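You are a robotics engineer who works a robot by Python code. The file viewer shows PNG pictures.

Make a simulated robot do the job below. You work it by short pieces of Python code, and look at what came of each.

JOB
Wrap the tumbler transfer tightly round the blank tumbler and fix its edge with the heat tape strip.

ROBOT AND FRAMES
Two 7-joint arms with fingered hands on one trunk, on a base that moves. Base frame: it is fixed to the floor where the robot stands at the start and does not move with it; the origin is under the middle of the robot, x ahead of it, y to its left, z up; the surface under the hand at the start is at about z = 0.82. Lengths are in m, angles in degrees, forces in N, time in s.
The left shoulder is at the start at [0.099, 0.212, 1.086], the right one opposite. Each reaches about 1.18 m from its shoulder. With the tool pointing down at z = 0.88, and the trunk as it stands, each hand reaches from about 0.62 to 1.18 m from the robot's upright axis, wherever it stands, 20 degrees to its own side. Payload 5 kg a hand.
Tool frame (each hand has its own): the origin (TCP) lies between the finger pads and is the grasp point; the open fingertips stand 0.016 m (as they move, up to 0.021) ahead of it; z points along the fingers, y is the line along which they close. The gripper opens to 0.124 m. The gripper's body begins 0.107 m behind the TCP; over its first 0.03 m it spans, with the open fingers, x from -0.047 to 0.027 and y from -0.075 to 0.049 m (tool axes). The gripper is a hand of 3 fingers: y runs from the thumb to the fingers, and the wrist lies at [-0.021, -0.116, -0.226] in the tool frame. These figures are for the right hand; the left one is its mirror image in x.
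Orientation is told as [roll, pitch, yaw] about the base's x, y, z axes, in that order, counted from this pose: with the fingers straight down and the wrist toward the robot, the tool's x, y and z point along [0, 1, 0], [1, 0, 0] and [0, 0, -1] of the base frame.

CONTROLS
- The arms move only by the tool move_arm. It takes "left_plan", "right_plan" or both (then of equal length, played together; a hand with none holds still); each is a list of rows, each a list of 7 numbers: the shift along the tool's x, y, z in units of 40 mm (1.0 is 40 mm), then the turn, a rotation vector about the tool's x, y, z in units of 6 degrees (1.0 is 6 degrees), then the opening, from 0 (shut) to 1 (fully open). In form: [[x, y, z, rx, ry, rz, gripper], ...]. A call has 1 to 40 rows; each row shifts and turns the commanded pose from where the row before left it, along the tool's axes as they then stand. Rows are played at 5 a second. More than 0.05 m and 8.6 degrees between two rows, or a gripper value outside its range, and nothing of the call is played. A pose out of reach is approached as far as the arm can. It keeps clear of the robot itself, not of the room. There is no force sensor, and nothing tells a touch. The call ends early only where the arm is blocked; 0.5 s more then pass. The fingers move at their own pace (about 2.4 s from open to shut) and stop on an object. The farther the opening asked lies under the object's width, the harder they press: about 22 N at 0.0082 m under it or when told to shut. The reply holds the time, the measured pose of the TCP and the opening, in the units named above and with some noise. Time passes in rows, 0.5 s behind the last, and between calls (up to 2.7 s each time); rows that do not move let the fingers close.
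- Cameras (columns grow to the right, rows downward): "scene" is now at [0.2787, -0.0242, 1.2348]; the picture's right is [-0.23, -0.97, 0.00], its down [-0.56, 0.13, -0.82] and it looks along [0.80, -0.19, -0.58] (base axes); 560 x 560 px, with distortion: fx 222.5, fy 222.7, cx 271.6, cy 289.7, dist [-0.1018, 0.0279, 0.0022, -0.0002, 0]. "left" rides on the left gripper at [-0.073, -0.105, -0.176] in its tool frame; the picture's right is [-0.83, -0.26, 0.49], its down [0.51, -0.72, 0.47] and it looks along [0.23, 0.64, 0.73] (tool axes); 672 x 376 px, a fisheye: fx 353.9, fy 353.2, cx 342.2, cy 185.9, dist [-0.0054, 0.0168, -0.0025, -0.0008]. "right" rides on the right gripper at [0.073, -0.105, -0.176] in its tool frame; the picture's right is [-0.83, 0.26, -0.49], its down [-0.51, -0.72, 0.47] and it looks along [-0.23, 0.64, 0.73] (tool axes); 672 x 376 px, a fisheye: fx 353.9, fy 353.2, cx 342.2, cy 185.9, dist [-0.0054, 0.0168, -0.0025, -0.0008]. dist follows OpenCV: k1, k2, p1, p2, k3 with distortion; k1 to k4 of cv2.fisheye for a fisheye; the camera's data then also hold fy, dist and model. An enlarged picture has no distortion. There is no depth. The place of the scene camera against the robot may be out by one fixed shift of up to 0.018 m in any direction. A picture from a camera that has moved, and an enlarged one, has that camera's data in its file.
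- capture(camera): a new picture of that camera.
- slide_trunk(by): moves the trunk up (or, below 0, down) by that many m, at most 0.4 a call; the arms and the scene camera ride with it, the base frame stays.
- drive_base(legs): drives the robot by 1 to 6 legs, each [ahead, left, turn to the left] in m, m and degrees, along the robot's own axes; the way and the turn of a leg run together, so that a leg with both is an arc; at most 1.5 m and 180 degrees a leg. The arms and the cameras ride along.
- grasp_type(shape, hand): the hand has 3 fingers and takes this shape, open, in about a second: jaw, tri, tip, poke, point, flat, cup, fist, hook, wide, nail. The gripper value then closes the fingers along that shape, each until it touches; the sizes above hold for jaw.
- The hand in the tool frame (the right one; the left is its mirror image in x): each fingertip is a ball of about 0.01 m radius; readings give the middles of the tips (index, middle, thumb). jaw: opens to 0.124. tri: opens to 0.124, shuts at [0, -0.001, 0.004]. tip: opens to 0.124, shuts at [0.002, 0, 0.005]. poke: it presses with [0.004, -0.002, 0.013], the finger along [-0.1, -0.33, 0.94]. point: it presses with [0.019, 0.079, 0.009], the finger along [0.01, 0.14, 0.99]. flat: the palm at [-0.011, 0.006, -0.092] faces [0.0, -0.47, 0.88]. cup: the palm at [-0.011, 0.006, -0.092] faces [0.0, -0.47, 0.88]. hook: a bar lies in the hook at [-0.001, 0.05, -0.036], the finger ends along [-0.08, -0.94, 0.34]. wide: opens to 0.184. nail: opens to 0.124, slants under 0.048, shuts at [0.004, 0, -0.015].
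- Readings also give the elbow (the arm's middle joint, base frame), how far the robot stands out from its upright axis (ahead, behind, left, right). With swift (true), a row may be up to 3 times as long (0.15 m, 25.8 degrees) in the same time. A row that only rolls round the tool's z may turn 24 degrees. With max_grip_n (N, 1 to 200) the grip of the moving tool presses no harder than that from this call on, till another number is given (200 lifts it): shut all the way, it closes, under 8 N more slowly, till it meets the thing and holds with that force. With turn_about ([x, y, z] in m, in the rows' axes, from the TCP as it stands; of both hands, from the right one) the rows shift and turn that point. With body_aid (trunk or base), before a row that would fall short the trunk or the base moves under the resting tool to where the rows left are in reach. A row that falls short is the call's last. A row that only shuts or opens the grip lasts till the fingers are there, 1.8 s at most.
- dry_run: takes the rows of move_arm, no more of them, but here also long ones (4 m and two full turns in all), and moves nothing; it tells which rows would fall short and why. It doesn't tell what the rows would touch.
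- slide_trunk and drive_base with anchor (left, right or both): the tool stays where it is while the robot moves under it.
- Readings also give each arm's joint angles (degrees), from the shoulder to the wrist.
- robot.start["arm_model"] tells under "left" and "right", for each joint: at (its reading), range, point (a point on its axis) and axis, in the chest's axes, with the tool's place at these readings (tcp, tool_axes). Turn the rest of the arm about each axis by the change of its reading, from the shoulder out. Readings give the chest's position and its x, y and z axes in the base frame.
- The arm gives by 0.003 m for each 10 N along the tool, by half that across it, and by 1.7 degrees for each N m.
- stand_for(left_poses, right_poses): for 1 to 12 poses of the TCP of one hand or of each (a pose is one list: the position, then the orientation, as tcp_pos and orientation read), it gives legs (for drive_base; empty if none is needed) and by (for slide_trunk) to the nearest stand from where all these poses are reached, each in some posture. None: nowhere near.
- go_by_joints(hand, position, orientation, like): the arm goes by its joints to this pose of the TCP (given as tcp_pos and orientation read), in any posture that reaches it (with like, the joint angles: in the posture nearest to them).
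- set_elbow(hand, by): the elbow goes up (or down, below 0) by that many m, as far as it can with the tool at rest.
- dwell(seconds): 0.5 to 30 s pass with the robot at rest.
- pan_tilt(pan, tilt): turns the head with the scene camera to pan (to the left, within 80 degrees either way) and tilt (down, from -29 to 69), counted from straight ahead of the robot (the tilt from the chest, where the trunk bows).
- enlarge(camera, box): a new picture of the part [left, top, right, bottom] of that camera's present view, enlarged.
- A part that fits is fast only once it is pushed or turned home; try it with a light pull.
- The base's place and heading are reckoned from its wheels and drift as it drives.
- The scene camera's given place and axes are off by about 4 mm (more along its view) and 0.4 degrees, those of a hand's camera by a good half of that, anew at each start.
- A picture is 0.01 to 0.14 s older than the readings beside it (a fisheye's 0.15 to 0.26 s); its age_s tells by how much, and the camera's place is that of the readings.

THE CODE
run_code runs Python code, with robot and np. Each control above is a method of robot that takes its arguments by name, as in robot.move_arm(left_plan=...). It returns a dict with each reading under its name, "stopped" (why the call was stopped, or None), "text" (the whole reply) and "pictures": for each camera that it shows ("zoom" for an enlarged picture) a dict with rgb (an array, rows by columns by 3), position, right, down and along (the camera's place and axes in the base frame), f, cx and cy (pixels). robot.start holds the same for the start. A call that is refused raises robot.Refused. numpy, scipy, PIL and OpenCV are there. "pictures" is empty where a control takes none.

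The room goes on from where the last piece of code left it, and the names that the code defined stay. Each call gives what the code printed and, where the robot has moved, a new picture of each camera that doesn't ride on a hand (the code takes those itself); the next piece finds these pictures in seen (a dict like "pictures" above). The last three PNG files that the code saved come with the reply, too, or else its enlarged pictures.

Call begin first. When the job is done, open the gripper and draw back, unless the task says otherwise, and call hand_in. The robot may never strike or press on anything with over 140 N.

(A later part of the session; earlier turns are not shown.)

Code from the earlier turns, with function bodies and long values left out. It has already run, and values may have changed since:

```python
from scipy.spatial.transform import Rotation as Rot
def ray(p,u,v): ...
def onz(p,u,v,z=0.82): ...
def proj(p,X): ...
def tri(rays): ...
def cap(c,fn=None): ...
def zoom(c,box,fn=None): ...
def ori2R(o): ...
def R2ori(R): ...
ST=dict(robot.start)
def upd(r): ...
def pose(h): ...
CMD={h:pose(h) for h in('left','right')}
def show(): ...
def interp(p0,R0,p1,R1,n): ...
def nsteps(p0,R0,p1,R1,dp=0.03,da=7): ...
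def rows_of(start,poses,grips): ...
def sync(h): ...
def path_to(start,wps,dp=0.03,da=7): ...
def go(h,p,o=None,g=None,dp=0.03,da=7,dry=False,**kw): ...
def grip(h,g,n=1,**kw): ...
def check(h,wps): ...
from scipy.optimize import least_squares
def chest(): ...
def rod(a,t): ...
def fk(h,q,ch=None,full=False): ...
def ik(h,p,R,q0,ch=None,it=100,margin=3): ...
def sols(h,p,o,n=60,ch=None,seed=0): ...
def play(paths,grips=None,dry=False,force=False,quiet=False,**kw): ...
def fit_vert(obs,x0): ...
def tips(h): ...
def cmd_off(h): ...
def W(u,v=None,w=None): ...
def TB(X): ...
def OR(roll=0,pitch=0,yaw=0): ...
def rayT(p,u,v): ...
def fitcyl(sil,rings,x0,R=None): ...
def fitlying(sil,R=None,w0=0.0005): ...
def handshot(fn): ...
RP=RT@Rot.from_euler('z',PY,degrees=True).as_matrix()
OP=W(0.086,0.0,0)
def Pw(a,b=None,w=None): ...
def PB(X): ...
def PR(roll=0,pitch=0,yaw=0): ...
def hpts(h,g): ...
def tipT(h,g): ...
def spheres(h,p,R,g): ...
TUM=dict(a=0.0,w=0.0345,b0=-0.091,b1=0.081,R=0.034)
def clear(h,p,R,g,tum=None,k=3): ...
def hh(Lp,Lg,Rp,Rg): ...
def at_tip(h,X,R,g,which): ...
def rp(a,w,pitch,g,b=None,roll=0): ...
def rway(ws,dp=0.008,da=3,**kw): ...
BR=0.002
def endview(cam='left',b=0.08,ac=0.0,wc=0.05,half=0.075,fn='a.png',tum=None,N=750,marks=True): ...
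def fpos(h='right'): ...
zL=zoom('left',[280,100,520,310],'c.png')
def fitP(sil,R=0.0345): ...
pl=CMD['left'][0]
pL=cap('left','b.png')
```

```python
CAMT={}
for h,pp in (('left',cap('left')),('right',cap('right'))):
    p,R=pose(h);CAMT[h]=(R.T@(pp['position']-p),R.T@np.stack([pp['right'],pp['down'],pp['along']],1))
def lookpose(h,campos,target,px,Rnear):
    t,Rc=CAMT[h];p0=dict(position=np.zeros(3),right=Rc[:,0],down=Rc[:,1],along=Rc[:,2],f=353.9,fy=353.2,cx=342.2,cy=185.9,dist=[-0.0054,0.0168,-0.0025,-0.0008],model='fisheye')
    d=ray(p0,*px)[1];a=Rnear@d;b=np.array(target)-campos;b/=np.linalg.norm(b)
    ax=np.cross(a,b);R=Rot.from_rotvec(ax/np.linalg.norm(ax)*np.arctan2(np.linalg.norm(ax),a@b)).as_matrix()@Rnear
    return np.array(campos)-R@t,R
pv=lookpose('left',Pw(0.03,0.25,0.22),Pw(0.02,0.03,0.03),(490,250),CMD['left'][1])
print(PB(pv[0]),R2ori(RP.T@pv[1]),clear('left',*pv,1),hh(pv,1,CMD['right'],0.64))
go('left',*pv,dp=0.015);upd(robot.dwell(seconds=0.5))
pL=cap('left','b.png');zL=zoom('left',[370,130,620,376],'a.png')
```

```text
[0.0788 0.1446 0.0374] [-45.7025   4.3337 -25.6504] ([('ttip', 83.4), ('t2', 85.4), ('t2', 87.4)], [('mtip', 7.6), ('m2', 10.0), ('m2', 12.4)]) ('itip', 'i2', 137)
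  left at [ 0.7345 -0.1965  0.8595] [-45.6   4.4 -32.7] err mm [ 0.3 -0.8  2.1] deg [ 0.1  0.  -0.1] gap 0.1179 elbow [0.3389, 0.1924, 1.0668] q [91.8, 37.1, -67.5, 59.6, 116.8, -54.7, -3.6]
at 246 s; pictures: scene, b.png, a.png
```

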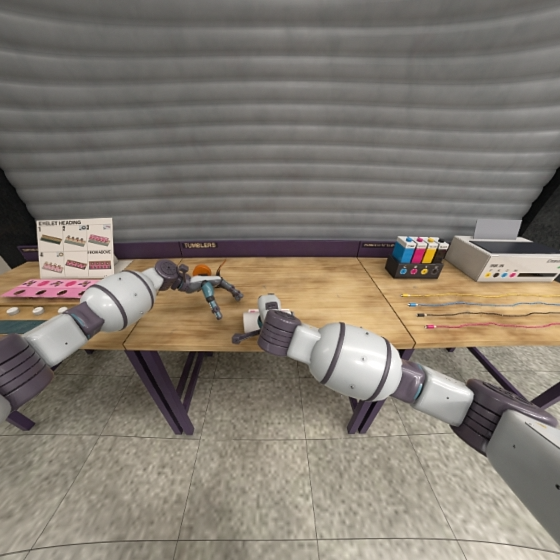

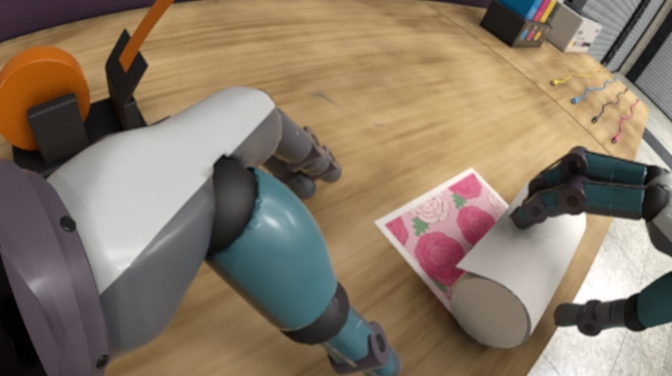

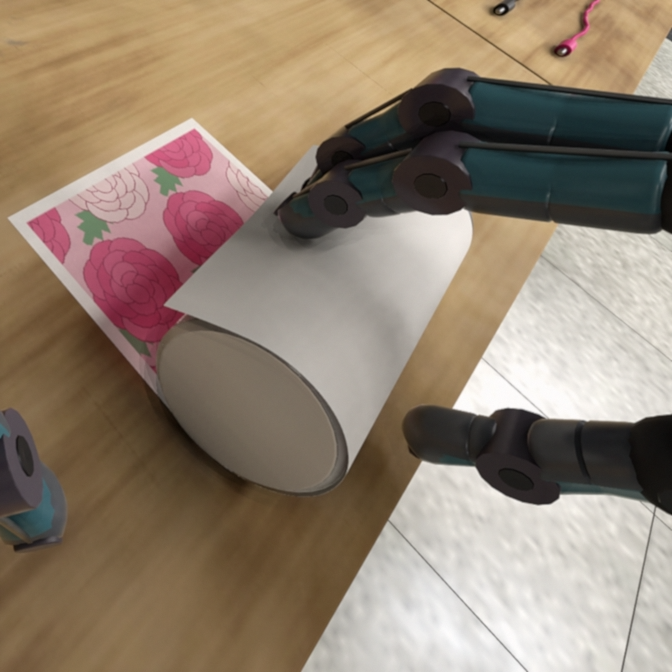

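```python
Q=PB([onz(zL,*q) for q in [(8,218),(192,118),(160,395),(271,191)]]);print(Q)
print('far edge yaw',np.degrees(np.arctan2(Q[1,0]-Q[0,0],Q[0,1]-Q[1,1])),'left edge',np.degrees(np.arctan2(Q[0,1]-Q[2,1],Q[0,0]-Q[2,0])),'right edge',np.degrees(np.arctan2(Q[1,1]-Q[3,1],Q[1,0]-Q[3,0])))
print(fitP([(zL,352,462),(zL,468,259)]))
print('tip corners at w=.046',PB(onz(zL,165,304,0.866)),PB(onz(zL,312,146,0.866)))
zR=zoom('right',[190,130,400,340],'a.png')
```

```text
[[ 0.1013  0.0727  0.    ]
 [ 0.0957 -0.0837  0.    ]
 [ 0.0054  0.0755  0.    ]
 [ 0.0357 -0.0809  0.    ]]
far edge yaw -2.05568963800212 left edge -1.6548442593429744 right edge -2.633507452632792
{'a': -0.0103, 'yaw': 0.21, 'res': array([-0., -0.])}
tip corners at w=.046 [0.0295 0.0825 0.046 ] [ 0.0378 -0.0644  0.046 ]
at 248 s; pictures: a.png
```

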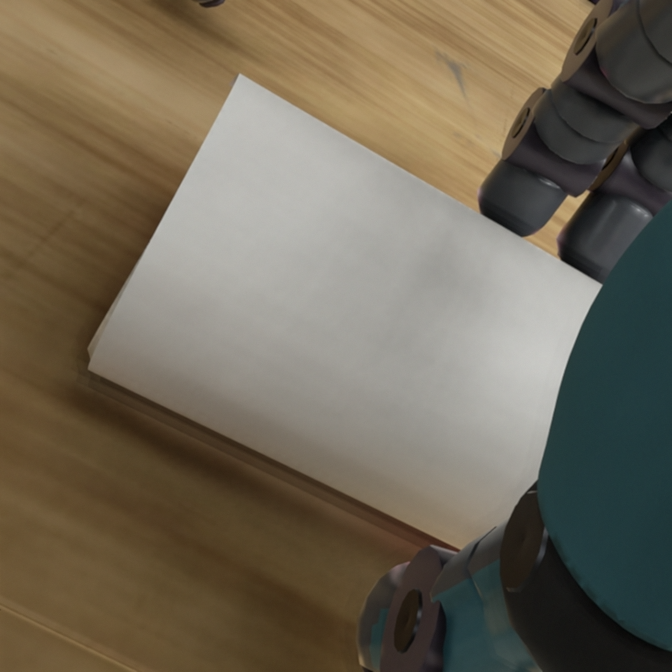

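```python
TUM['a']=-0.010
def level(h,R,g,i,j):
    T=tipT(h,g)
    def f(x):
        Rn=R@Rot.from_euler('x',x[0],degrees=True).as_matrix();return [((T[i]-T[j])@Rn.T)[2]]
    x=least_squares(f,[0.]).x;return R@Rot.from_euler('x',x[0],degrees=True).as_matrix()
gL=0.74
RL=level('left',RP@Rot.from_euler('y',8,degrees=True).as_matrix()@ori2R([0,0,-92]),gL,1,2)
def lhold(w,a=0.078):
    T=tipT('left',gL);return Pw(a,-0.003,w)-RL@((T[1]+T[2])/2)
print(PB(lhold(0.01)+tipT('left',gL)@RL.T),clear('left',lhold(0.01),RL,gL),hh((lhold(0.01),RL),gL,CMD['right'],0.64))
wpl=[(Pw(0.11,0.13,0.09),PR(-25,0,-50)),(lhold(0.07,0.095),RL),(lhold(0.02),RL)]
print([hh(x,1,CMD['right'],0.64)[2] for x in path_to(CMD['left'],wpl)],[clear('left',*x,0.9,k=1)[0][0][1] for x in path_to(CMD['left'],wpl)])
check('left',wpl)
q=ST['left_joint angles']
for p,R in wpl:
    q,e=ik('left',p,R,q);pts=TB(fk('left',q,full=True)[2]);print(np.round(q),round(e,4),pts[3].round(2),pts[5].round(2))
```

```text
[[ 0.0601 -0.0574  0.0132]
 [ 0.084  -0.0589  0.01  ]
 [ 0.072   0.0529  0.01  ]] ([('i1', 26.0), ('i2', 26.1), ('i1', 26.3)], [('mtip', -0.0), ('ttip', 0.0), ('itip', 3.2)]) ('palm', 'm1', 30)
[132, 128, 124, 122, 121, 104, 91, 79, 68, 61, 58, 58, 44, 31] [82.8, 86.3, 91.2, 97.6, 105.4, 93.0, 81.4, 71.1, 63.1, 58.5, 58.6, 51.0, 35.2, 25.4]
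every row is in reach
left fingertips at the last pose, as now bent (base frame): [[0.688, -0.411, 0.846], [0.712, -0.416, 0.842], [0.719, -0.271, 0.842]]
[102.  28. -70.  47. 110. -69. -29.] 0.0 [-0.24  0.4   0.3 ] [0.2  0.3  0.29]
[105.  11. -71.  36. 109. -80. -68.] 0.0 [-0.2   0.26  0.31] [0.22 0.13 0.29]
[101.  13. -72.  40. 108. -77. -67.] 0.0001 [-0.21  0.28  0.28] [0.21 0.13 0.24]
at 250 s; pictures: scene
```

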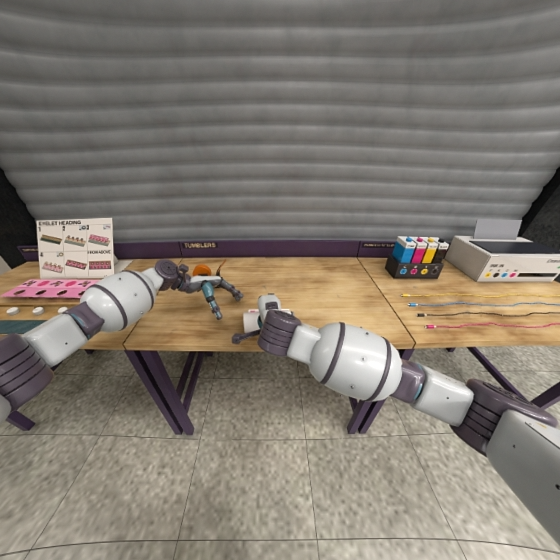

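```python
P=path_to(CMD['left'],wpl,dp=0.012,da=4)
play({'left':P},{'left':gL});upd(robot.dwell(seconds=0.5));print(PB(tips('left')),fpos())
for w in (0.013,0.010,0.007):
    go('left',lhold(w),RL,quiet=True);upd(robot.dwell(seconds=0.5));print(w,PB(tips('left')).round(4).tolist(),ST['left_fingertips'],fpos())
pL=cap('left','a.png');pR=cap('right','b.png');
```

```text
left at [ 0.7071 -0.3415  0.8472] [ -8.1  -2.1 -98.7] err mm [-1.2 -0.8  2.5] deg [-0.1  0.1  0. ] gap 0.0914 elbow [0.4007, -0.0073, 1.1047] q [101.2, 13.1, -71.5, 39.9, 107.7, -77.2, -67.2]
[[ 0.0594 -0.0583  0.0249]
 [ 0.0833 -0.0604  0.0222]
 [ 0.0704  0.0516  0.0215]] [0.0155 0.0027 0.0666]
0.013 [[0.0601, -0.059, 0.0174], [0.084, -0.0612, 0.0147], [0.071, 0.0509, 0.014]] [[-0.0078, 0.0549, 0.0055], [0.0163, 0.0562, 0.0048], [-0.0003, -0.0554, 0.0038]] [0.0155 0.0028 0.0666]
0.01 [[0.0605, -0.0597, 0.0142], [0.0844, -0.0618, 0.0115], [0.0713, 0.0527, 0.0105]] [[-0.0078, 0.0549, 0.0055], [0.0163, 0.0562, 0.0048], [-0.0004, -0.0578, 0.0046]] [0.0153 0.0026 0.0667]
0.007 [[0.0605, -0.0595, 0.014], [0.0844, -0.0616, 0.0114], [0.0716, 0.0509, 0.0115]] [[-0.0078, 0.0549, 0.0055], [0.0163, 0.0562, 0.0048], [-0.0002, -0.0558, 0.0034]] [0.0146 0.0027 0.0676]
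at 262 s; pictures: scene, a.png, b.png
```

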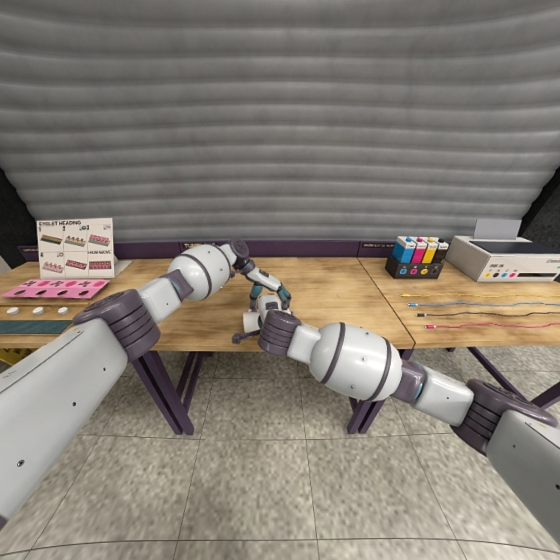

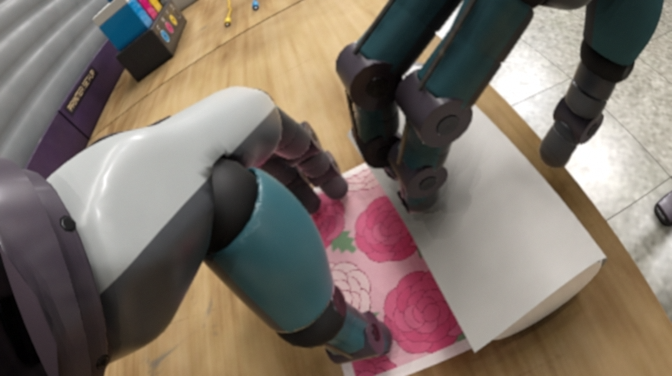

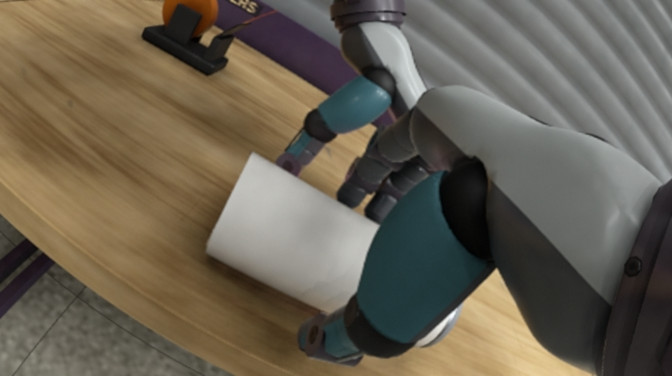

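```python
def rp(a,w,pitch,g,b=None,yaw=0,roll=0):
    R=PR(roll,pitch,yaw);return at_tip('right',Pw(a,BR if b is None else b,w),R,g,'f'),R
zL0=zoom('left',[400,200,640,376],'a.png')
rway([(0.0145,0.0662,-25,0.64,0.002,0),(0.0145,0.066,-25,0.64,-0.001,-2)],dp=0.001,da=0.5);upd(robot.dwell(seconds=0.5));print(PB(tips('right')))
zoom('left',[400,200,640,376],'b.png')
rway([(0.0145,0.066,-25,0.64,-0.004,-4)],dp=0.001,da=0.5);upd(robot.dwell(seconds=0.5));print(PB(tips('right')))
zL=zoom('left',[400,200,640,376],'c.png')
```

```text
right at [ 0.6077 -0.3223  0.8678] [ -0.2 -24.9  -8.7] err mm [ 0.2 -1.  -1.7] deg [-0.2  0.1  0.2] gap 0.0795 elbow [0.1661, -0.676, 0.9619] q [78.3, 29.0, -68.0, 109.3, -0.2, -77.5, 70.2]
[[ 0.0156  0.0106  0.0642]
 [ 0.0144 -0.0141  0.0637]
 [-0.0762  0.0062  0.0243]]
  right at [ 0.6073 -0.322   0.8681] [ -0.2 -25.1 -10.6] err mm [-0.2  0.7 -1.4] deg [-0.2 -0.1  0.3] gap 0.0796 elbow [0.1676, -0.6736, 0.96] q [78.0, 28.3, -67.8, 109.2, -1.4, -79.3, 71.0]
[[ 0.0154  0.0089  0.0643]
 [ 0.0131 -0.015   0.0644]
 [-0.0763  0.0075  0.024 ]]
at 266 s; pictures: scene, a.png, b.png, c.png
```

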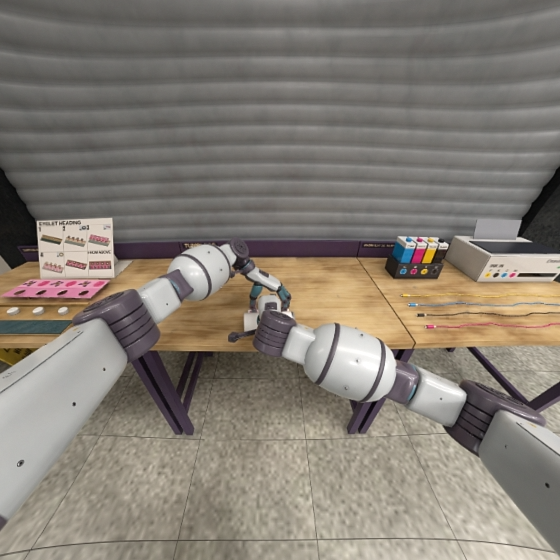

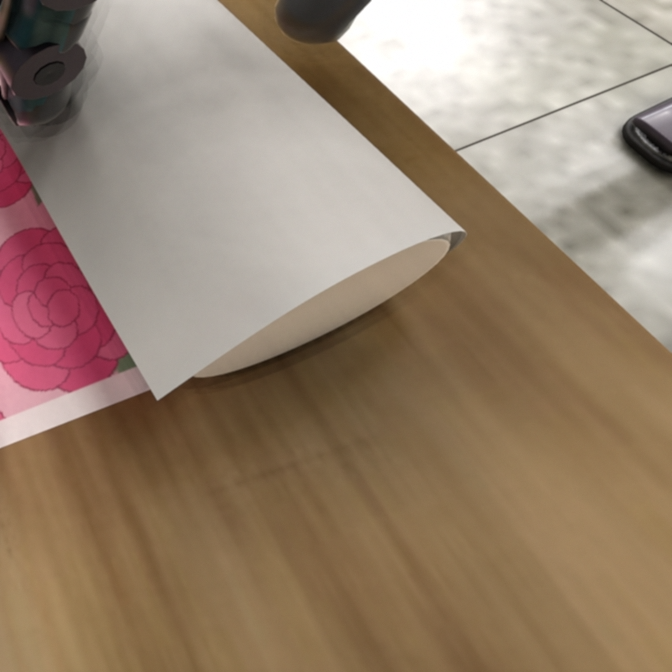

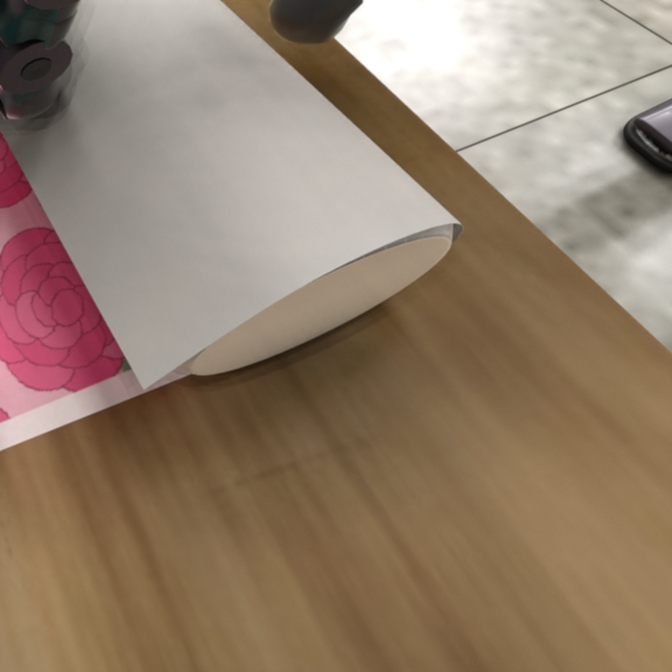

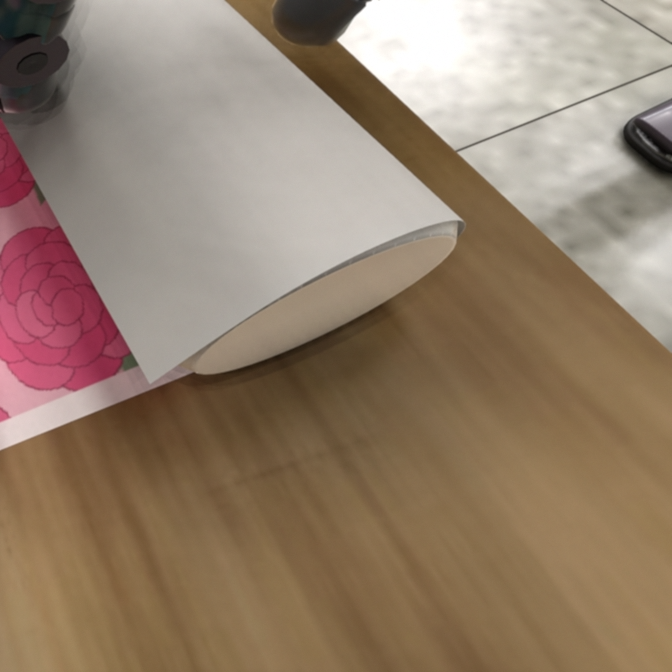

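```python
print(PB(zL['position']))
E=PB([onz(zL,0,450),onz(zL,188,374)]);print('trailing left edge',E)
for w in(0.04,0.045): print('tip corner',PB(onz(zL,150,383,0.82+w)),PB(onz(zL,8,130,0.82+w)))
print('before',PB(onz(zL0,157,400,0.82+0.045)),PB(onz(zL0,2,133,0.82+0.045)))
print(fitP([(zL,227,0),(zL,462,220)]),fitP([(zL0,220,0),(zL0,462,230)]))
print('top edge',PB(onz(zL,330,265,0.82+0.069)),'face',PB(onz(zL,350,318,0.82+0.004)),PB(onz(zL,455,240,0.82+0.04)),PB(onz(zL,195,370,0.82+0.035)))
zR=zoom('right',[190,130,400,340],'a.png');pL=cap('left','b.png')
```

```text
[0.0278 0.1064 0.1987]
trailing left edge [[0.0709 0.0726 0.    ]
 [0.0135 0.0738 0.    ]]
tip corner [0.0247 0.079  0.04  ] [0.0264 0.0021 0.04  ]
tip corner [0.0248 0.0799 0.045 ] [0.0264 0.0054 0.045 ]
before [0.0246 0.0834 0.045 ] [0.0278 0.0057 0.045 ]
{'a': -0.0147, 'yaw': 0.21, 'res': array([-0., -0.])} {'a': -0.0138, 'yaw': 0.15, 'res': array([-0., -0.])}
top edge [-0.0137  0.0783  0.069 ] face [-0.0296  0.0773  0.004 ] [-0.0467  0.0772  0.04  ] [0.0142 0.0793 0.035 ]
at 266 s; pictures: a.png, b.png
```

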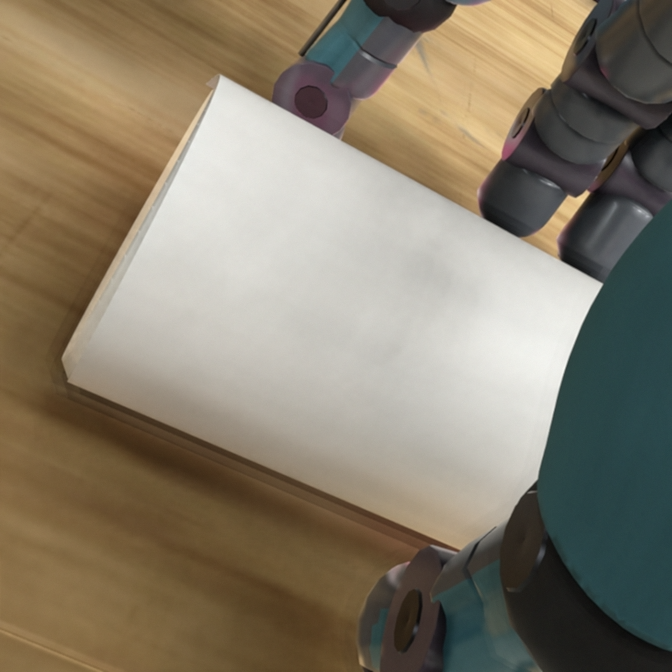

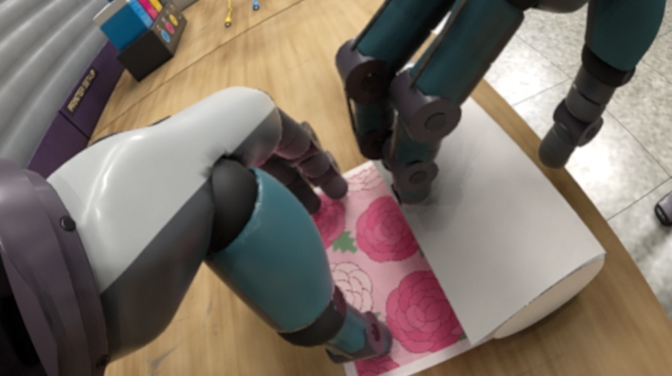

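```python
rway([(0.0148,0.066,-25,0.64,-0.0095,-6)],dp=0.001,da=0.5);upd(robot.dwell(seconds=0.5));print(PB(tips('right')))
zL=zoom('left',[400,200,640,376],'c.png');pR=cap('right','b.png')
```

```text
right at [ 0.609  -0.3252  0.8701] [ -0.3 -25.4 -12.4] err mm [1.4 1.4 0.6] deg [-0.4 -0.3  0.5] gap 0.0793 elbow [0.1673, -0.6701, 0.9576] q [77.7, 27.9, -67.6, 109.0, -2.4, -81.0, 71.8]
[[ 0.0175  0.0041  0.0664]
 [ 0.0144 -0.0197  0.0665]
 [-0.074   0.0056  0.0258]]
at 268 s; pictures: scene, c.png, b.png
```

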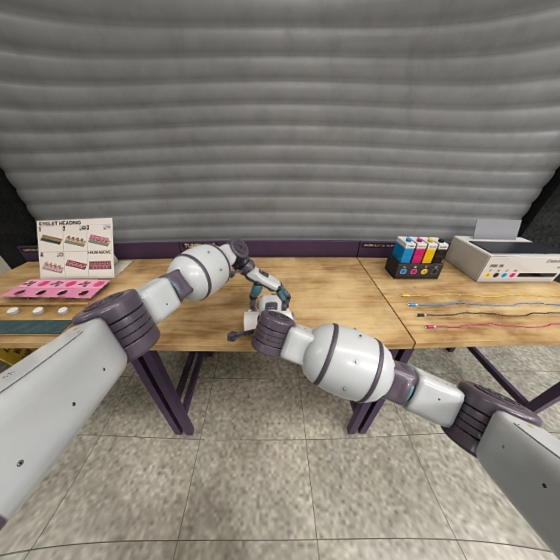

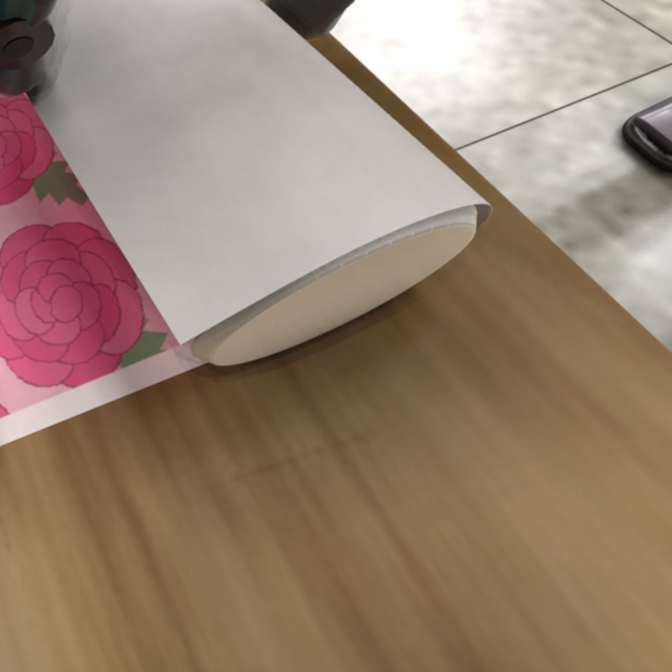

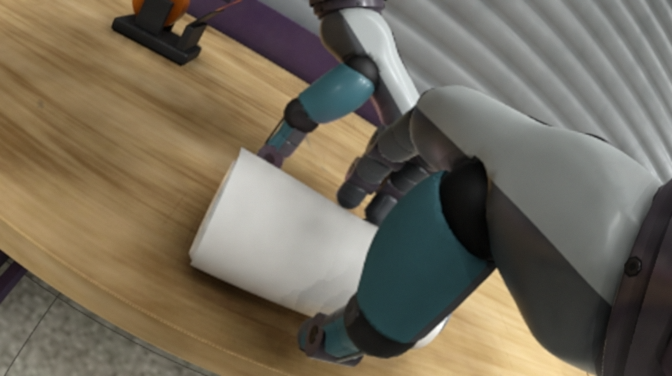

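```python
E=PB([onz(zL,0,445),onz(zL,200,364)]);print('trailing left edge',E)
for w in(0.04,0.045,0.05): print('tip corner',PB(onz(zL,180,344,0.82+w)),PB(onz(zL,27,97,0.82+w)))
print(fitP([(zL,260,0),(zL,487,203)]))
print('top edge',PB(onz(zL,345,256,0.82+0.069)),'face',PB(onz(zL,370,308,0.82+0.004)),PB(onz(zL,475,230,0.82+0.04)),PB(onz(zL,213,360,0.82+0.035)))
zL2=zoom('left',[330,100,480,250],'a.png');pL=cap('left','b.png')
```

```text
trailing left edge [[0.0699 0.0722 0.    ]
 [0.0084 0.0735 0.    ]]
tip corner [0.0137 0.0749 0.04  ] [ 0.0155 -0.0055  0.04  ]
tip corner [0.0141 0.0759 0.045 ] [ 0.0159 -0.002   0.045 ]
tip corner [0.0145 0.0769 0.05  ] [0.0162 0.0015 0.05  ]
{'a': -0.0221, 'yaw': 0.1, 'res': array([-0., -0.])}
top edge [-0.0179  0.0784  0.069 ] face [-0.0363  0.0777  0.004 ] [-0.0524  0.0775  0.04  ] [0.0087 0.0796 0.035 ]
at 268 s; pictures: a.png, b.png
```

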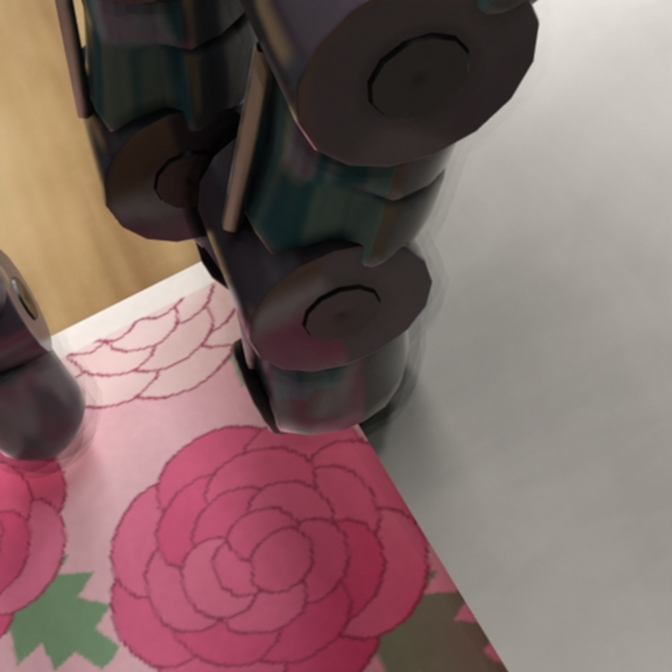

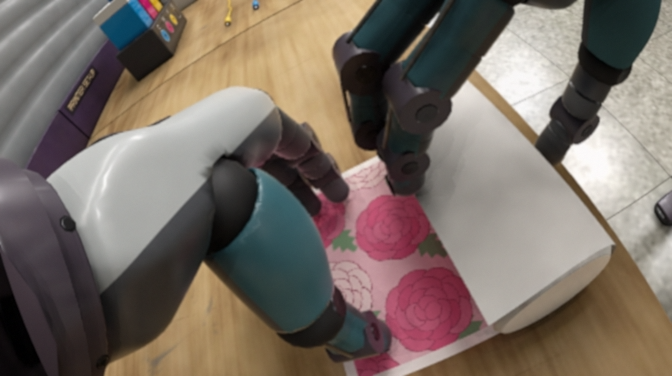

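```python
rway([(0.0115,0.0622,-28,0.64,-0.0095,-3)],dp=0.0012,da=1);print(PB(tips('right')))
zL=zoom('left',[400,200,640,376],'c.png');zL2=zoom('left',[330,100,480,250],'a.png')
```

```text
right at [ 0.6056 -0.3284  0.8645] [ -0.3 -28.2  -9.9] err mm [1.  0.3 1.2] deg [-0.3 -0.2 -0. ] gap 0.0794 elbow [0.1563, -0.6803, 0.9547] q [76.6, 29.6, -68.4, 109.9, -5.4, -77.1, 72.3]
[[ 0.0134  0.0031  0.0633]
 [ 0.0131 -0.0209  0.0631]
 [-0.076   0.0005  0.0182]]
at 270 s; pictures: scene, c.png, a.png
```

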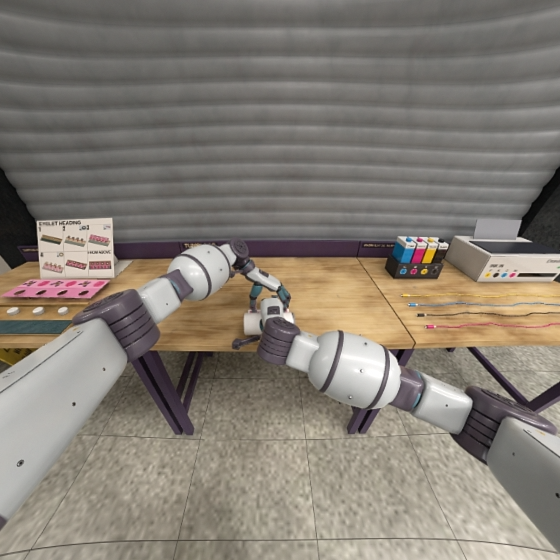

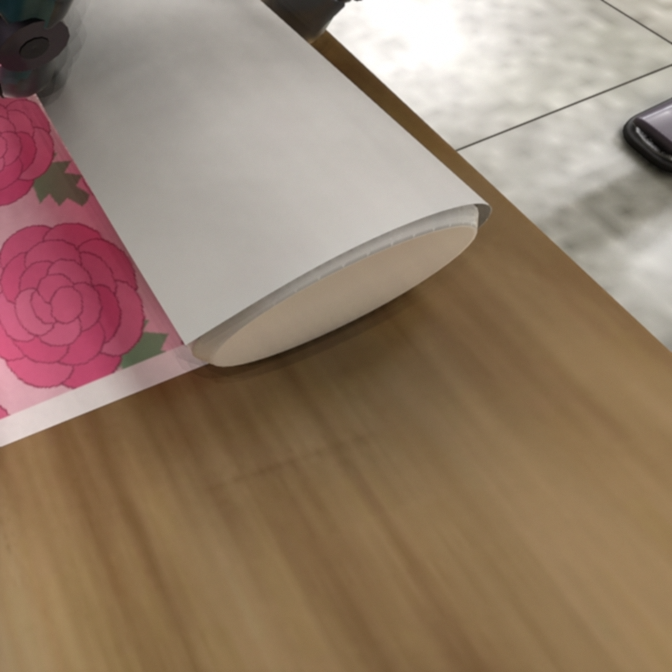

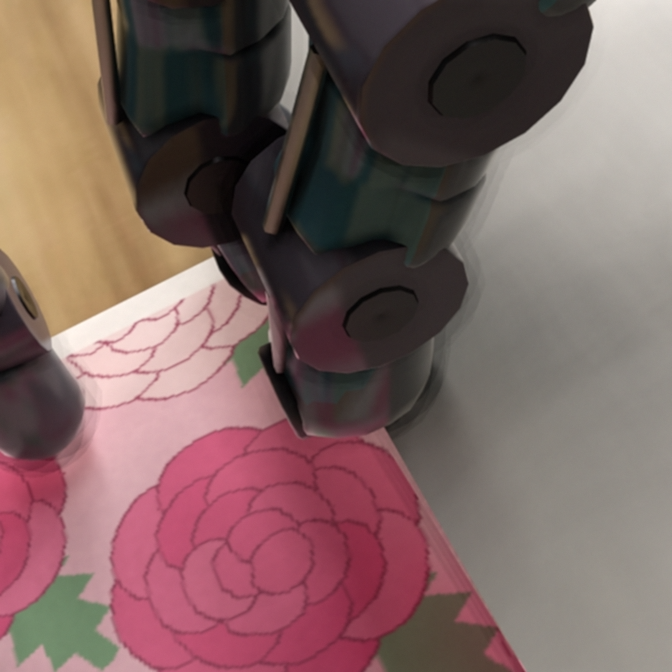

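```python
rway([(0.0105,0.0603,-29,0.64,-0.0095,-2.5)],dp=0.0012,da=1);print(PB(tips('right')))
zoom('left',[400,200,640,376],'a.png')
go('left',lhold(0.022),RL,dp=0.006)
grip('right',0.60,n=2);grip('right',0.565,n=2);print(PB(tips('right')))
zL=zoom('left',[400,200,640,376],'c.png');pL=cap('left','b.png')
```

```text
right at [ 0.6043 -0.33    0.8595] [ -0.4 -28.7  -9.4] err mm [ 0.5 -1.  -1.1] deg [-0.3  0.4 -0.1] gap 0.0797 elbow [0.1557, -0.6799, 0.9488] q [76.2, 29.9, -68.6, 110.0, -6.3, -76.1, 72.5]
[[ 0.0121  0.0018  0.0587]
 [ 0.012  -0.0223  0.0586]
 [-0.0769 -0.0016  0.0129]]
  left at [ 0.7093 -0.3425  0.8484] [ -8.1  -2.  -98.8] err mm [ 1.  -1.8  1.7] deg [ 0.   0.1 -0.1] gap 0.0903 elbow [0.3995, -0.0016, 1.1054] q [101.8, 13.6, -72.9, 40.6, 108.9, -76.7, -66.9]
  right at [ 0.6054 -0.3293  0.8596] [ -0.4 -29.4  -9.3] err mm [ 1.6 -0.3 -1. ] deg [-0.4 -0.3  0. ] gap 0.075 elbow [0.1487, -0.6783, 0.9514] q [76.1, 30.0, -68.6, 110.2, -7.0, -76.1, 72.7]
  right at [ 0.6055 -0.3292  0.8599] [ -0.4 -29.4  -9.3] err mm [ 1.7 -0.2 -0.7] deg [-0.4 -0.3  0. ] gap 0.0712 elbow [0.1487, -0.6783, 0.9514] q [76.1, 29.9, -68.6, 110.2, -7.0, -76.1, 72.7]
[[ 0.0099  0.0037  0.0571]
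 [ 0.0092 -0.0221  0.0588]
 [-0.0705 -0.0021  0.0139]]
at 274 s; pictures: scene, a.png, c.png, b.png
```

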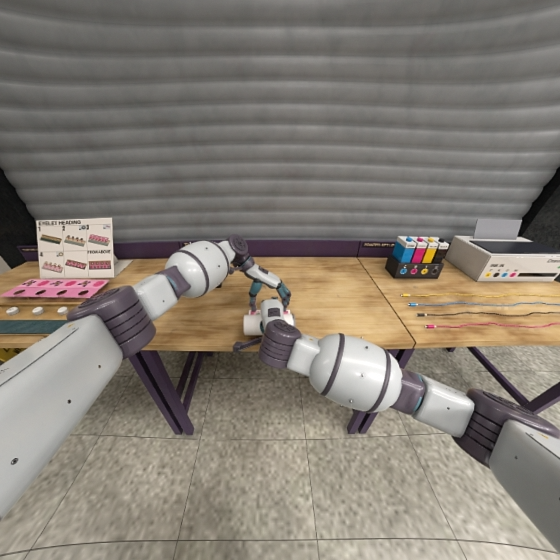

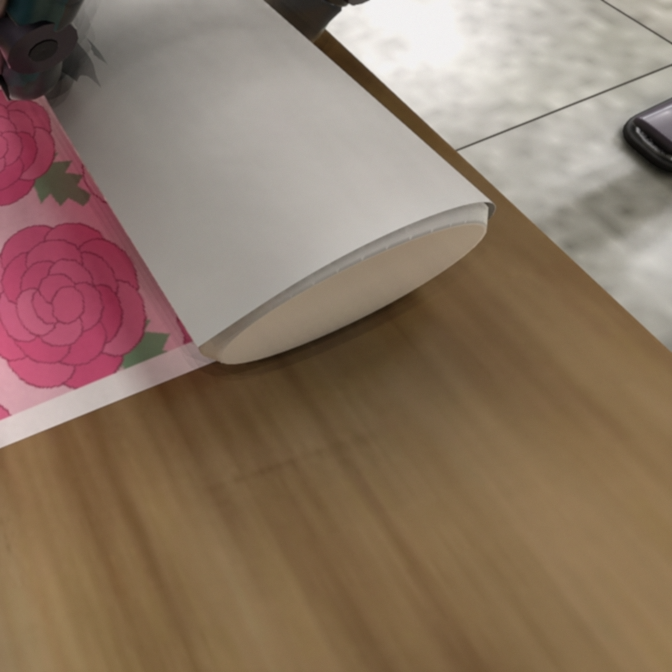

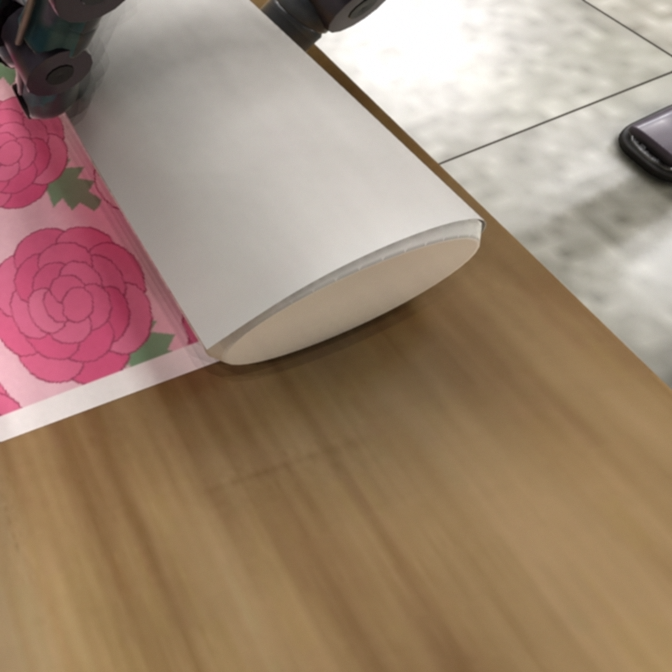

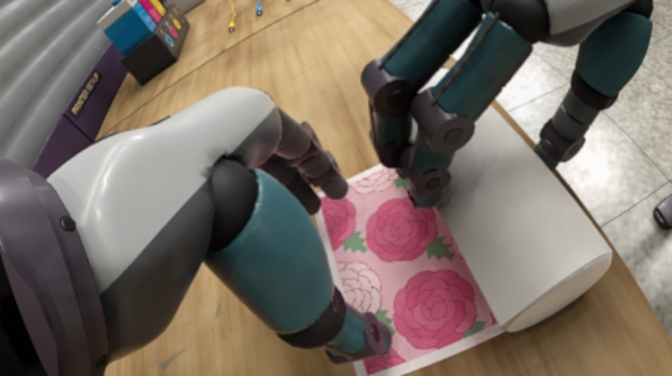

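```python
grip('right',0.0,n=3,max_grip_n=8);print(PB(tips('right')),ST['right_fingertips'])
pv=lookpose('left',Pw(0.02,0.25,0.22),Pw(0.0,0.03,0.03),(490,230),PR(-46,4,-26))
wpl=[(lhold(0.07,0.095),RL),(Pw(0.11,0.13,0.09),PR(-25,0,-50)),pv]
play({'left':path_to(CMD['left'],wpl,dp=0.02,da=6)},{'left':1.0});upd(robot.dwell(seconds=0.5))
print(PB(tips('right')))
z=endview(tum=-0.029,ac=-0.01);pL=cap('left','b.png')
```

```text
right at [ 0.6063 -0.3287  0.8616] [ -0.4 -29.5  -9.3] err mm [2.5 0.3 1. ] deg [-0.4 -0.4  0. ] gap 0.066 elbow [0.1515, -0.6821, 0.9475] q [76.1, 29.9, -68.6, 110.3, -7.1, -76.1, 72.7]
[[ 0.0069  0.0036  0.0571]
 [ 0.0045 -0.0208  0.0571]
 [-0.0707 -0.0022  0.0145]] [[0.0082, 0.0412, 0.0055], [-0.0162, 0.04, 0.0049], [-0.0007, -0.047, 0.0045]]
  left at [ 0.7094 -0.1891  0.8548] [-45.    6.9 -36. ] err mm [-1.5 -0.7  3. ] deg [-0.4 -0.4  0.1] gap 0.1179 elbow [0.3411, 0.2029, 1.0659] q [91.9, 38.2, -68.4, 61.5, 116.2, -58.1, -3.5]
[[ 0.0065  0.0034  0.0566]
 [ 0.0041 -0.0209  0.0566]
 [-0.071  -0.0019  0.0164]]
at 280 s; pictures: scene, a.png, b.png
```

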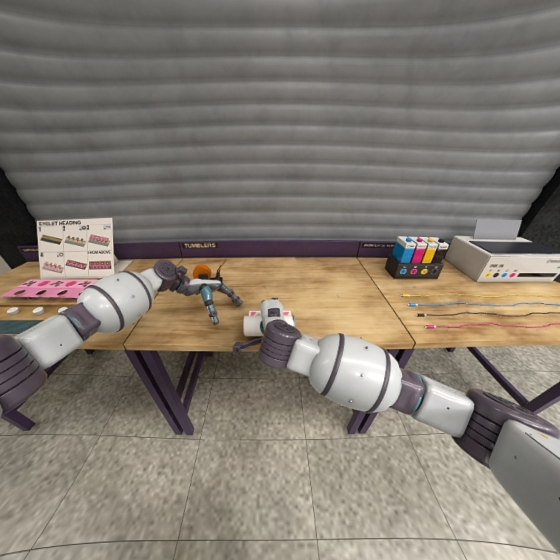

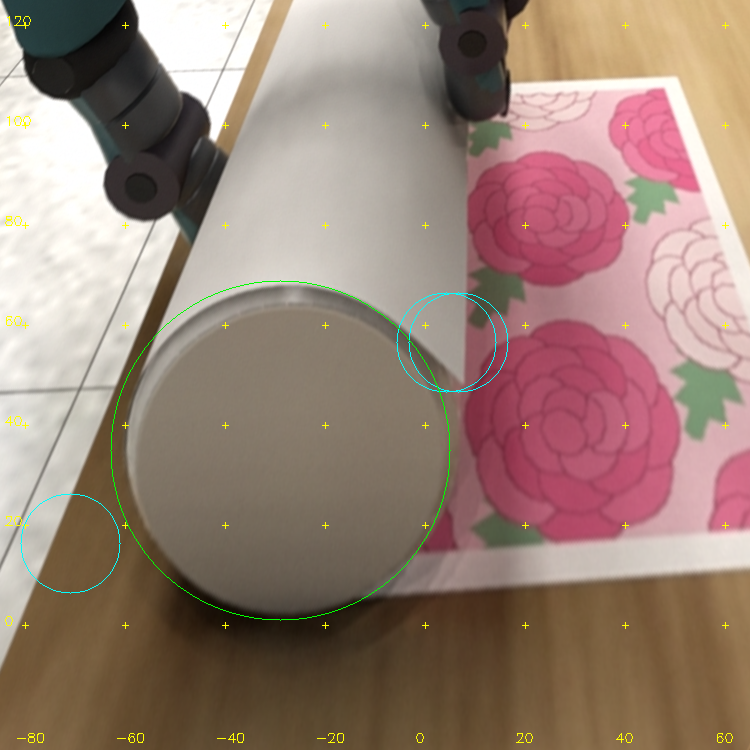

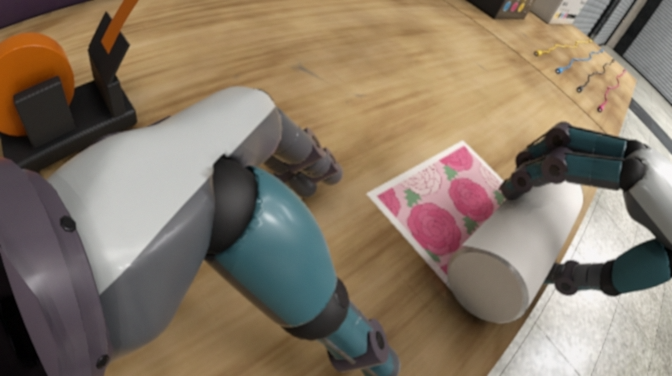

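```python
zL=zoom('left',[355,120,605,340],'a.png');zS=zoom('scene',[235,295,305,365],'b.png');zR=zoom('right',[170,130,400,360],'c.png')
```

```text
at 280 s; pictures: a.png, b.png, c.png
```

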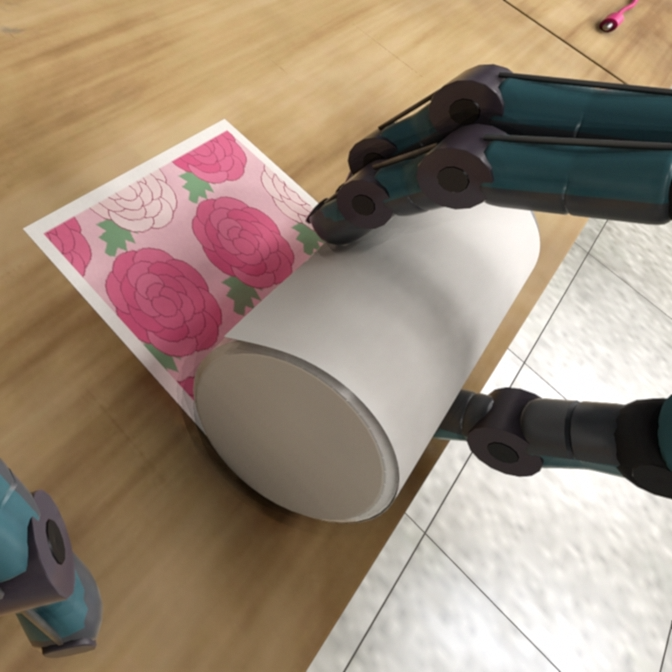

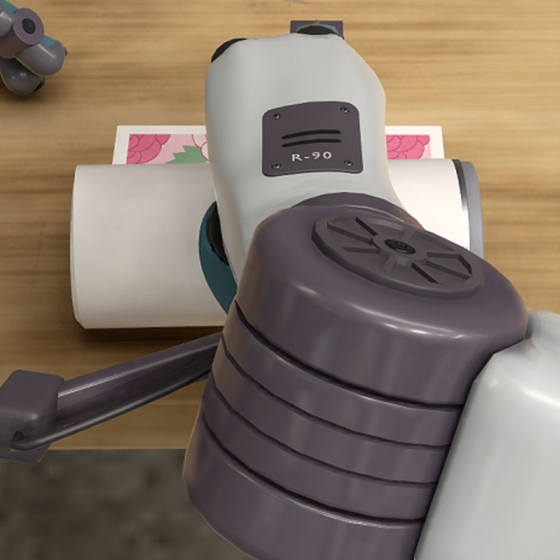

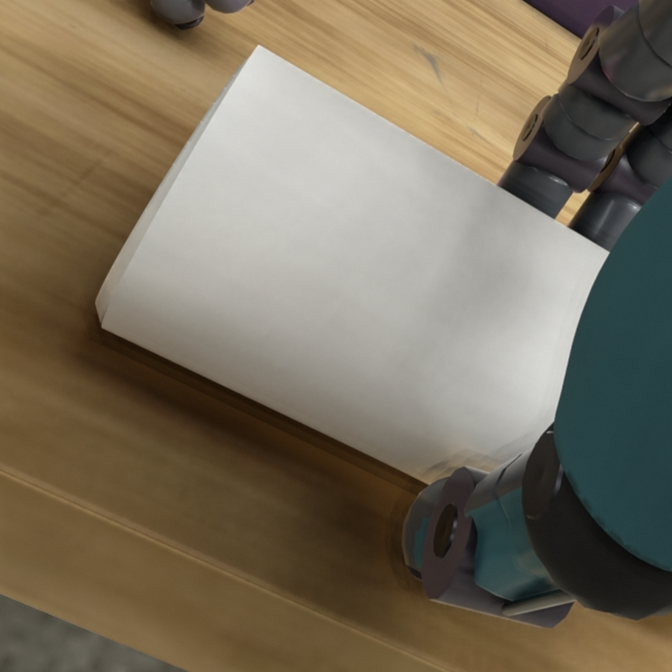

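```python
Q=PB([onz(zL,*q) for q in [(24,229),(226,120),(195,420),(318,202)]]);print(Q)
print('L: far edge yaw',np.degrees(np.arctan2(Q[1,0]-Q[0,0],Q[0,1]-Q[1,1])),'left edge',np.degrees(np.arctan2(Q[0,1]-Q[2,1],Q[0,0]-Q[2,0])),'right edge',np.degrees(np.arctan2(Q[1,1]-Q[3,1],Q[1,0]-Q[3,0])))
print('L tumbler',fitP([(zL,400,488),(zL,536,268)]))
Q=PB([onz(zS,*q) for q in [(117.5,125.5),(442,126)]]);print(Q,'S far edge yaw',np.degrees(np.arctan2(Q[1,0]-Q[0,0],Q[0,1]-Q[1,1])))
print('S tumbler',fitP([(zS,80,165),(zS,450,159)]),fitP([(zS,85,328),(zS,220,326.5)]))
print('R tumbler',fitP([(zR,104,328),(zR,420,480)]),fitP([(zR,262,47),(zR,605,249)]))
```

```text
[[ 0.0916  0.0688  0.    ]
 [ 0.0818 -0.0882  0.    ]
 [-0.0082  0.0744  0.    ]
 [ 0.0177 -0.0847  0.    ]]
L: far edge yaw -3.566998137027734 left edge -3.21390591544201 right edge -3.094805899754163
L tumbler {'a': -0.0281, 'yaw': -1.74, 'res': array([-0., -0.])}
[[ 0.093   0.0742  0.    ]
 [ 0.0846 -0.0869  0.    ]] S far edge yaw -2.9588839426771645
S tumbler {'a': -0.0292, 'yaw': -1.43, 'res': array([ 0., -0.])} {'a': -0.0301, 'yaw': -1.97, 'res': array([-0., -0.])}
R tumbler {'a': -0.0332, 'yaw': -1.55, 'res': array([-0., -0.])} {'a': -0.0338, 'yaw': -0.96, 'res': array([-0., -0.])}
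at 280 s; pictures: none, as the robot has not moved
```

```python
def rollpath(h,c,yaw,deg,adv,dw=0.0,step=2.5,start=None):
    p0,R0=start or CMD[h];ax=RP@np.array([-np.sin(np.radians(yaw)),np.cos(np.radians(yaw)),0]);fw=np.cross(ax,[0,0,1.])
    n=int(np.ceil(abs(deg)/step));out=[]
    for k in range(1,n+1):
        t=k/n;Q=Rot.from_rotvec(ax*np.radians(deg*t)).as_matrix()
        out.append((c+Q@(p0-c)+fw*adv*t+np.array([0,0,dw*t]),Q@R0))
    return out
err=pose('right')[0]-CMD['right'][0];print(PB(OP+err))
c=Pw(-0.032,-0.008,0.0345)-err
P=rollpath('right',c,-1.5,60,0.026,dw=-0.0003)
print(PB(P[-1][0]+err+np.array(ST['right_fingertips'])@P[-1][1].T),hh(CMD['left'],1,P[-1],0.55))
play({'right':P[:12]});print(PB(tips('right')));endview(tum=-0.016,ac=0.0,fn='b.png')
play({'right':P[12:]});upd(robot.dwell(seconds=0.5));print(PB(tips('right')));z=endview(tum=-0.003,ac=0.01);pL=cap('left','c.png')
```

```text
[0.0021 0.0005 0.0005]
[[ 0.0323  0.0026  0.0119]
 [ 0.0308 -0.0217  0.0134]
 [-0.0409 -0.0025  0.0594]] ('itip', 'i0', 91)
  right at [ 0.6209 -0.3317  0.8614] [-0.8  0.8 -9. ] err mm [ 0.9 -0.3  1.6] deg [-0.3 -0.1  0.4] gap 0.0653 elbow [0.2135, -0.6498, 0.9999] q [85.1, 24.4, -62.7, 96.8, 29.6, -85.7, 57.5]
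[[ 0.0243  0.0024  0.0352]
 [ 0.0222 -0.0219  0.0362]
 [-0.0631 -0.0031  0.0381]]
  right at [ 0.635  -0.3333  0.8573] [-1.1 30.8 -9.5] err mm [-0.4  0.4 -0.1] deg [-0.1 -0.2  0.1] gap 0.0653 elbow [0.2743, -0.5786, 1.0412] q [92.3, 14.0, -58.7, 69.4, 52.3, -98.0, 43.0]
[[ 0.0297  0.0027  0.0125]
 [ 0.0287 -0.0216  0.013 ]
 [-0.0454 -0.0022  0.0586]]
at 286 s; pictures: scene, b.png, a.png, c.png
```

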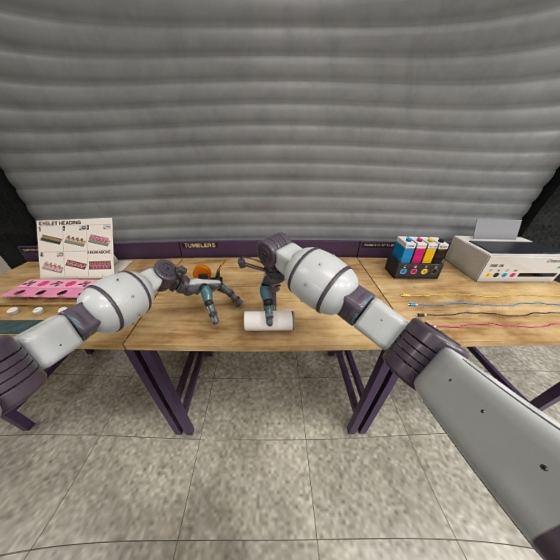

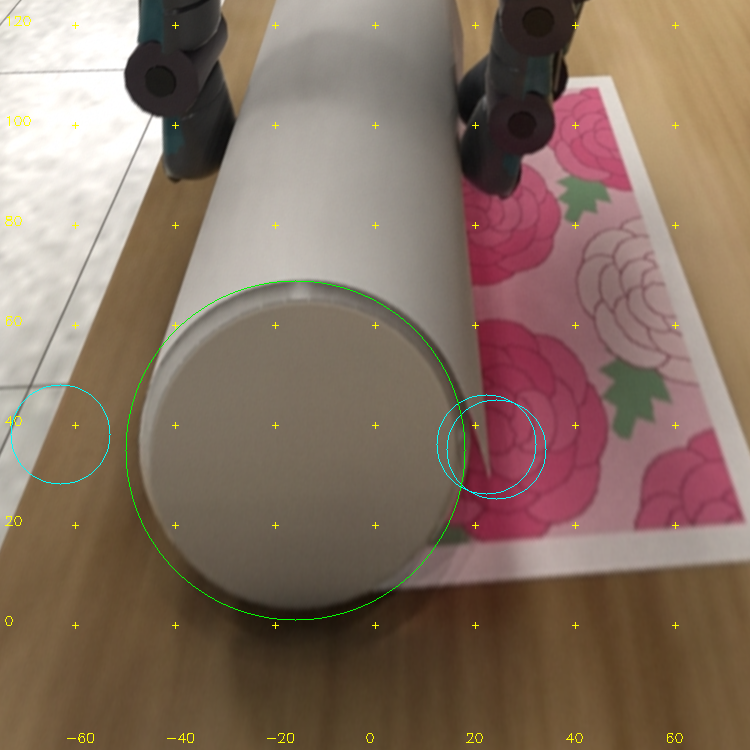

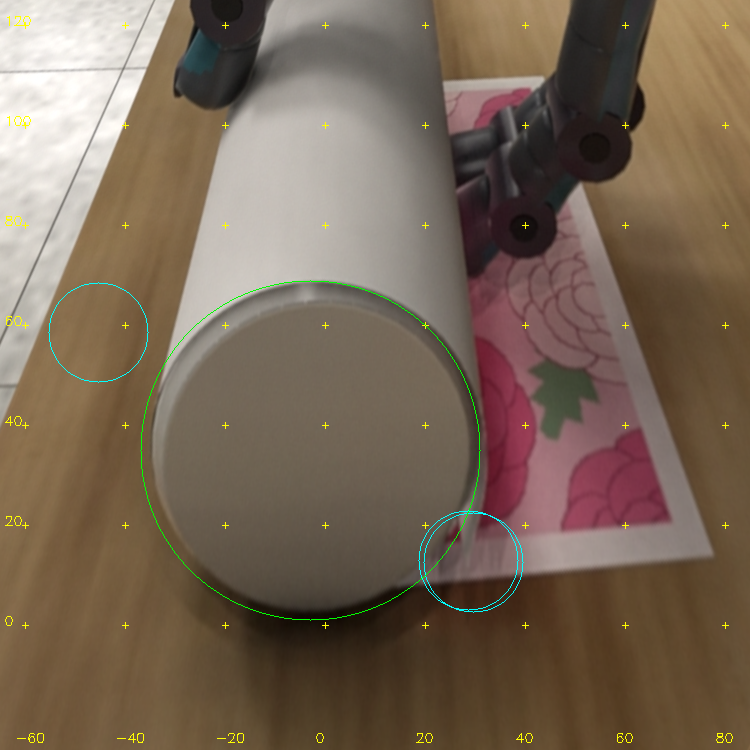

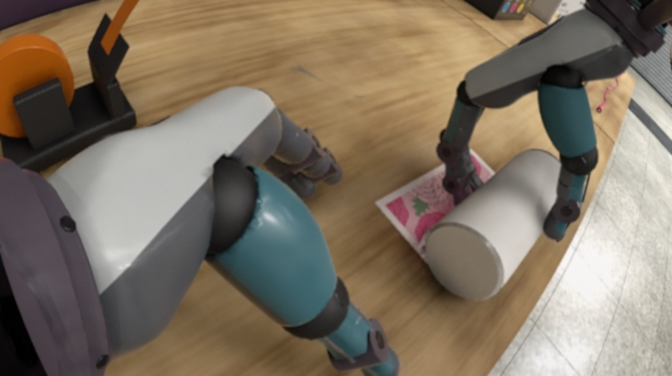

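```python
zL=zoom('left',[365,120,585,320],'a.png');zS=zoom('scene',[235,285,305,355],'b.png');pR=cap('right','c.png')
```

```text
at 286 s; pictures: a.png, b.png, c.png
```

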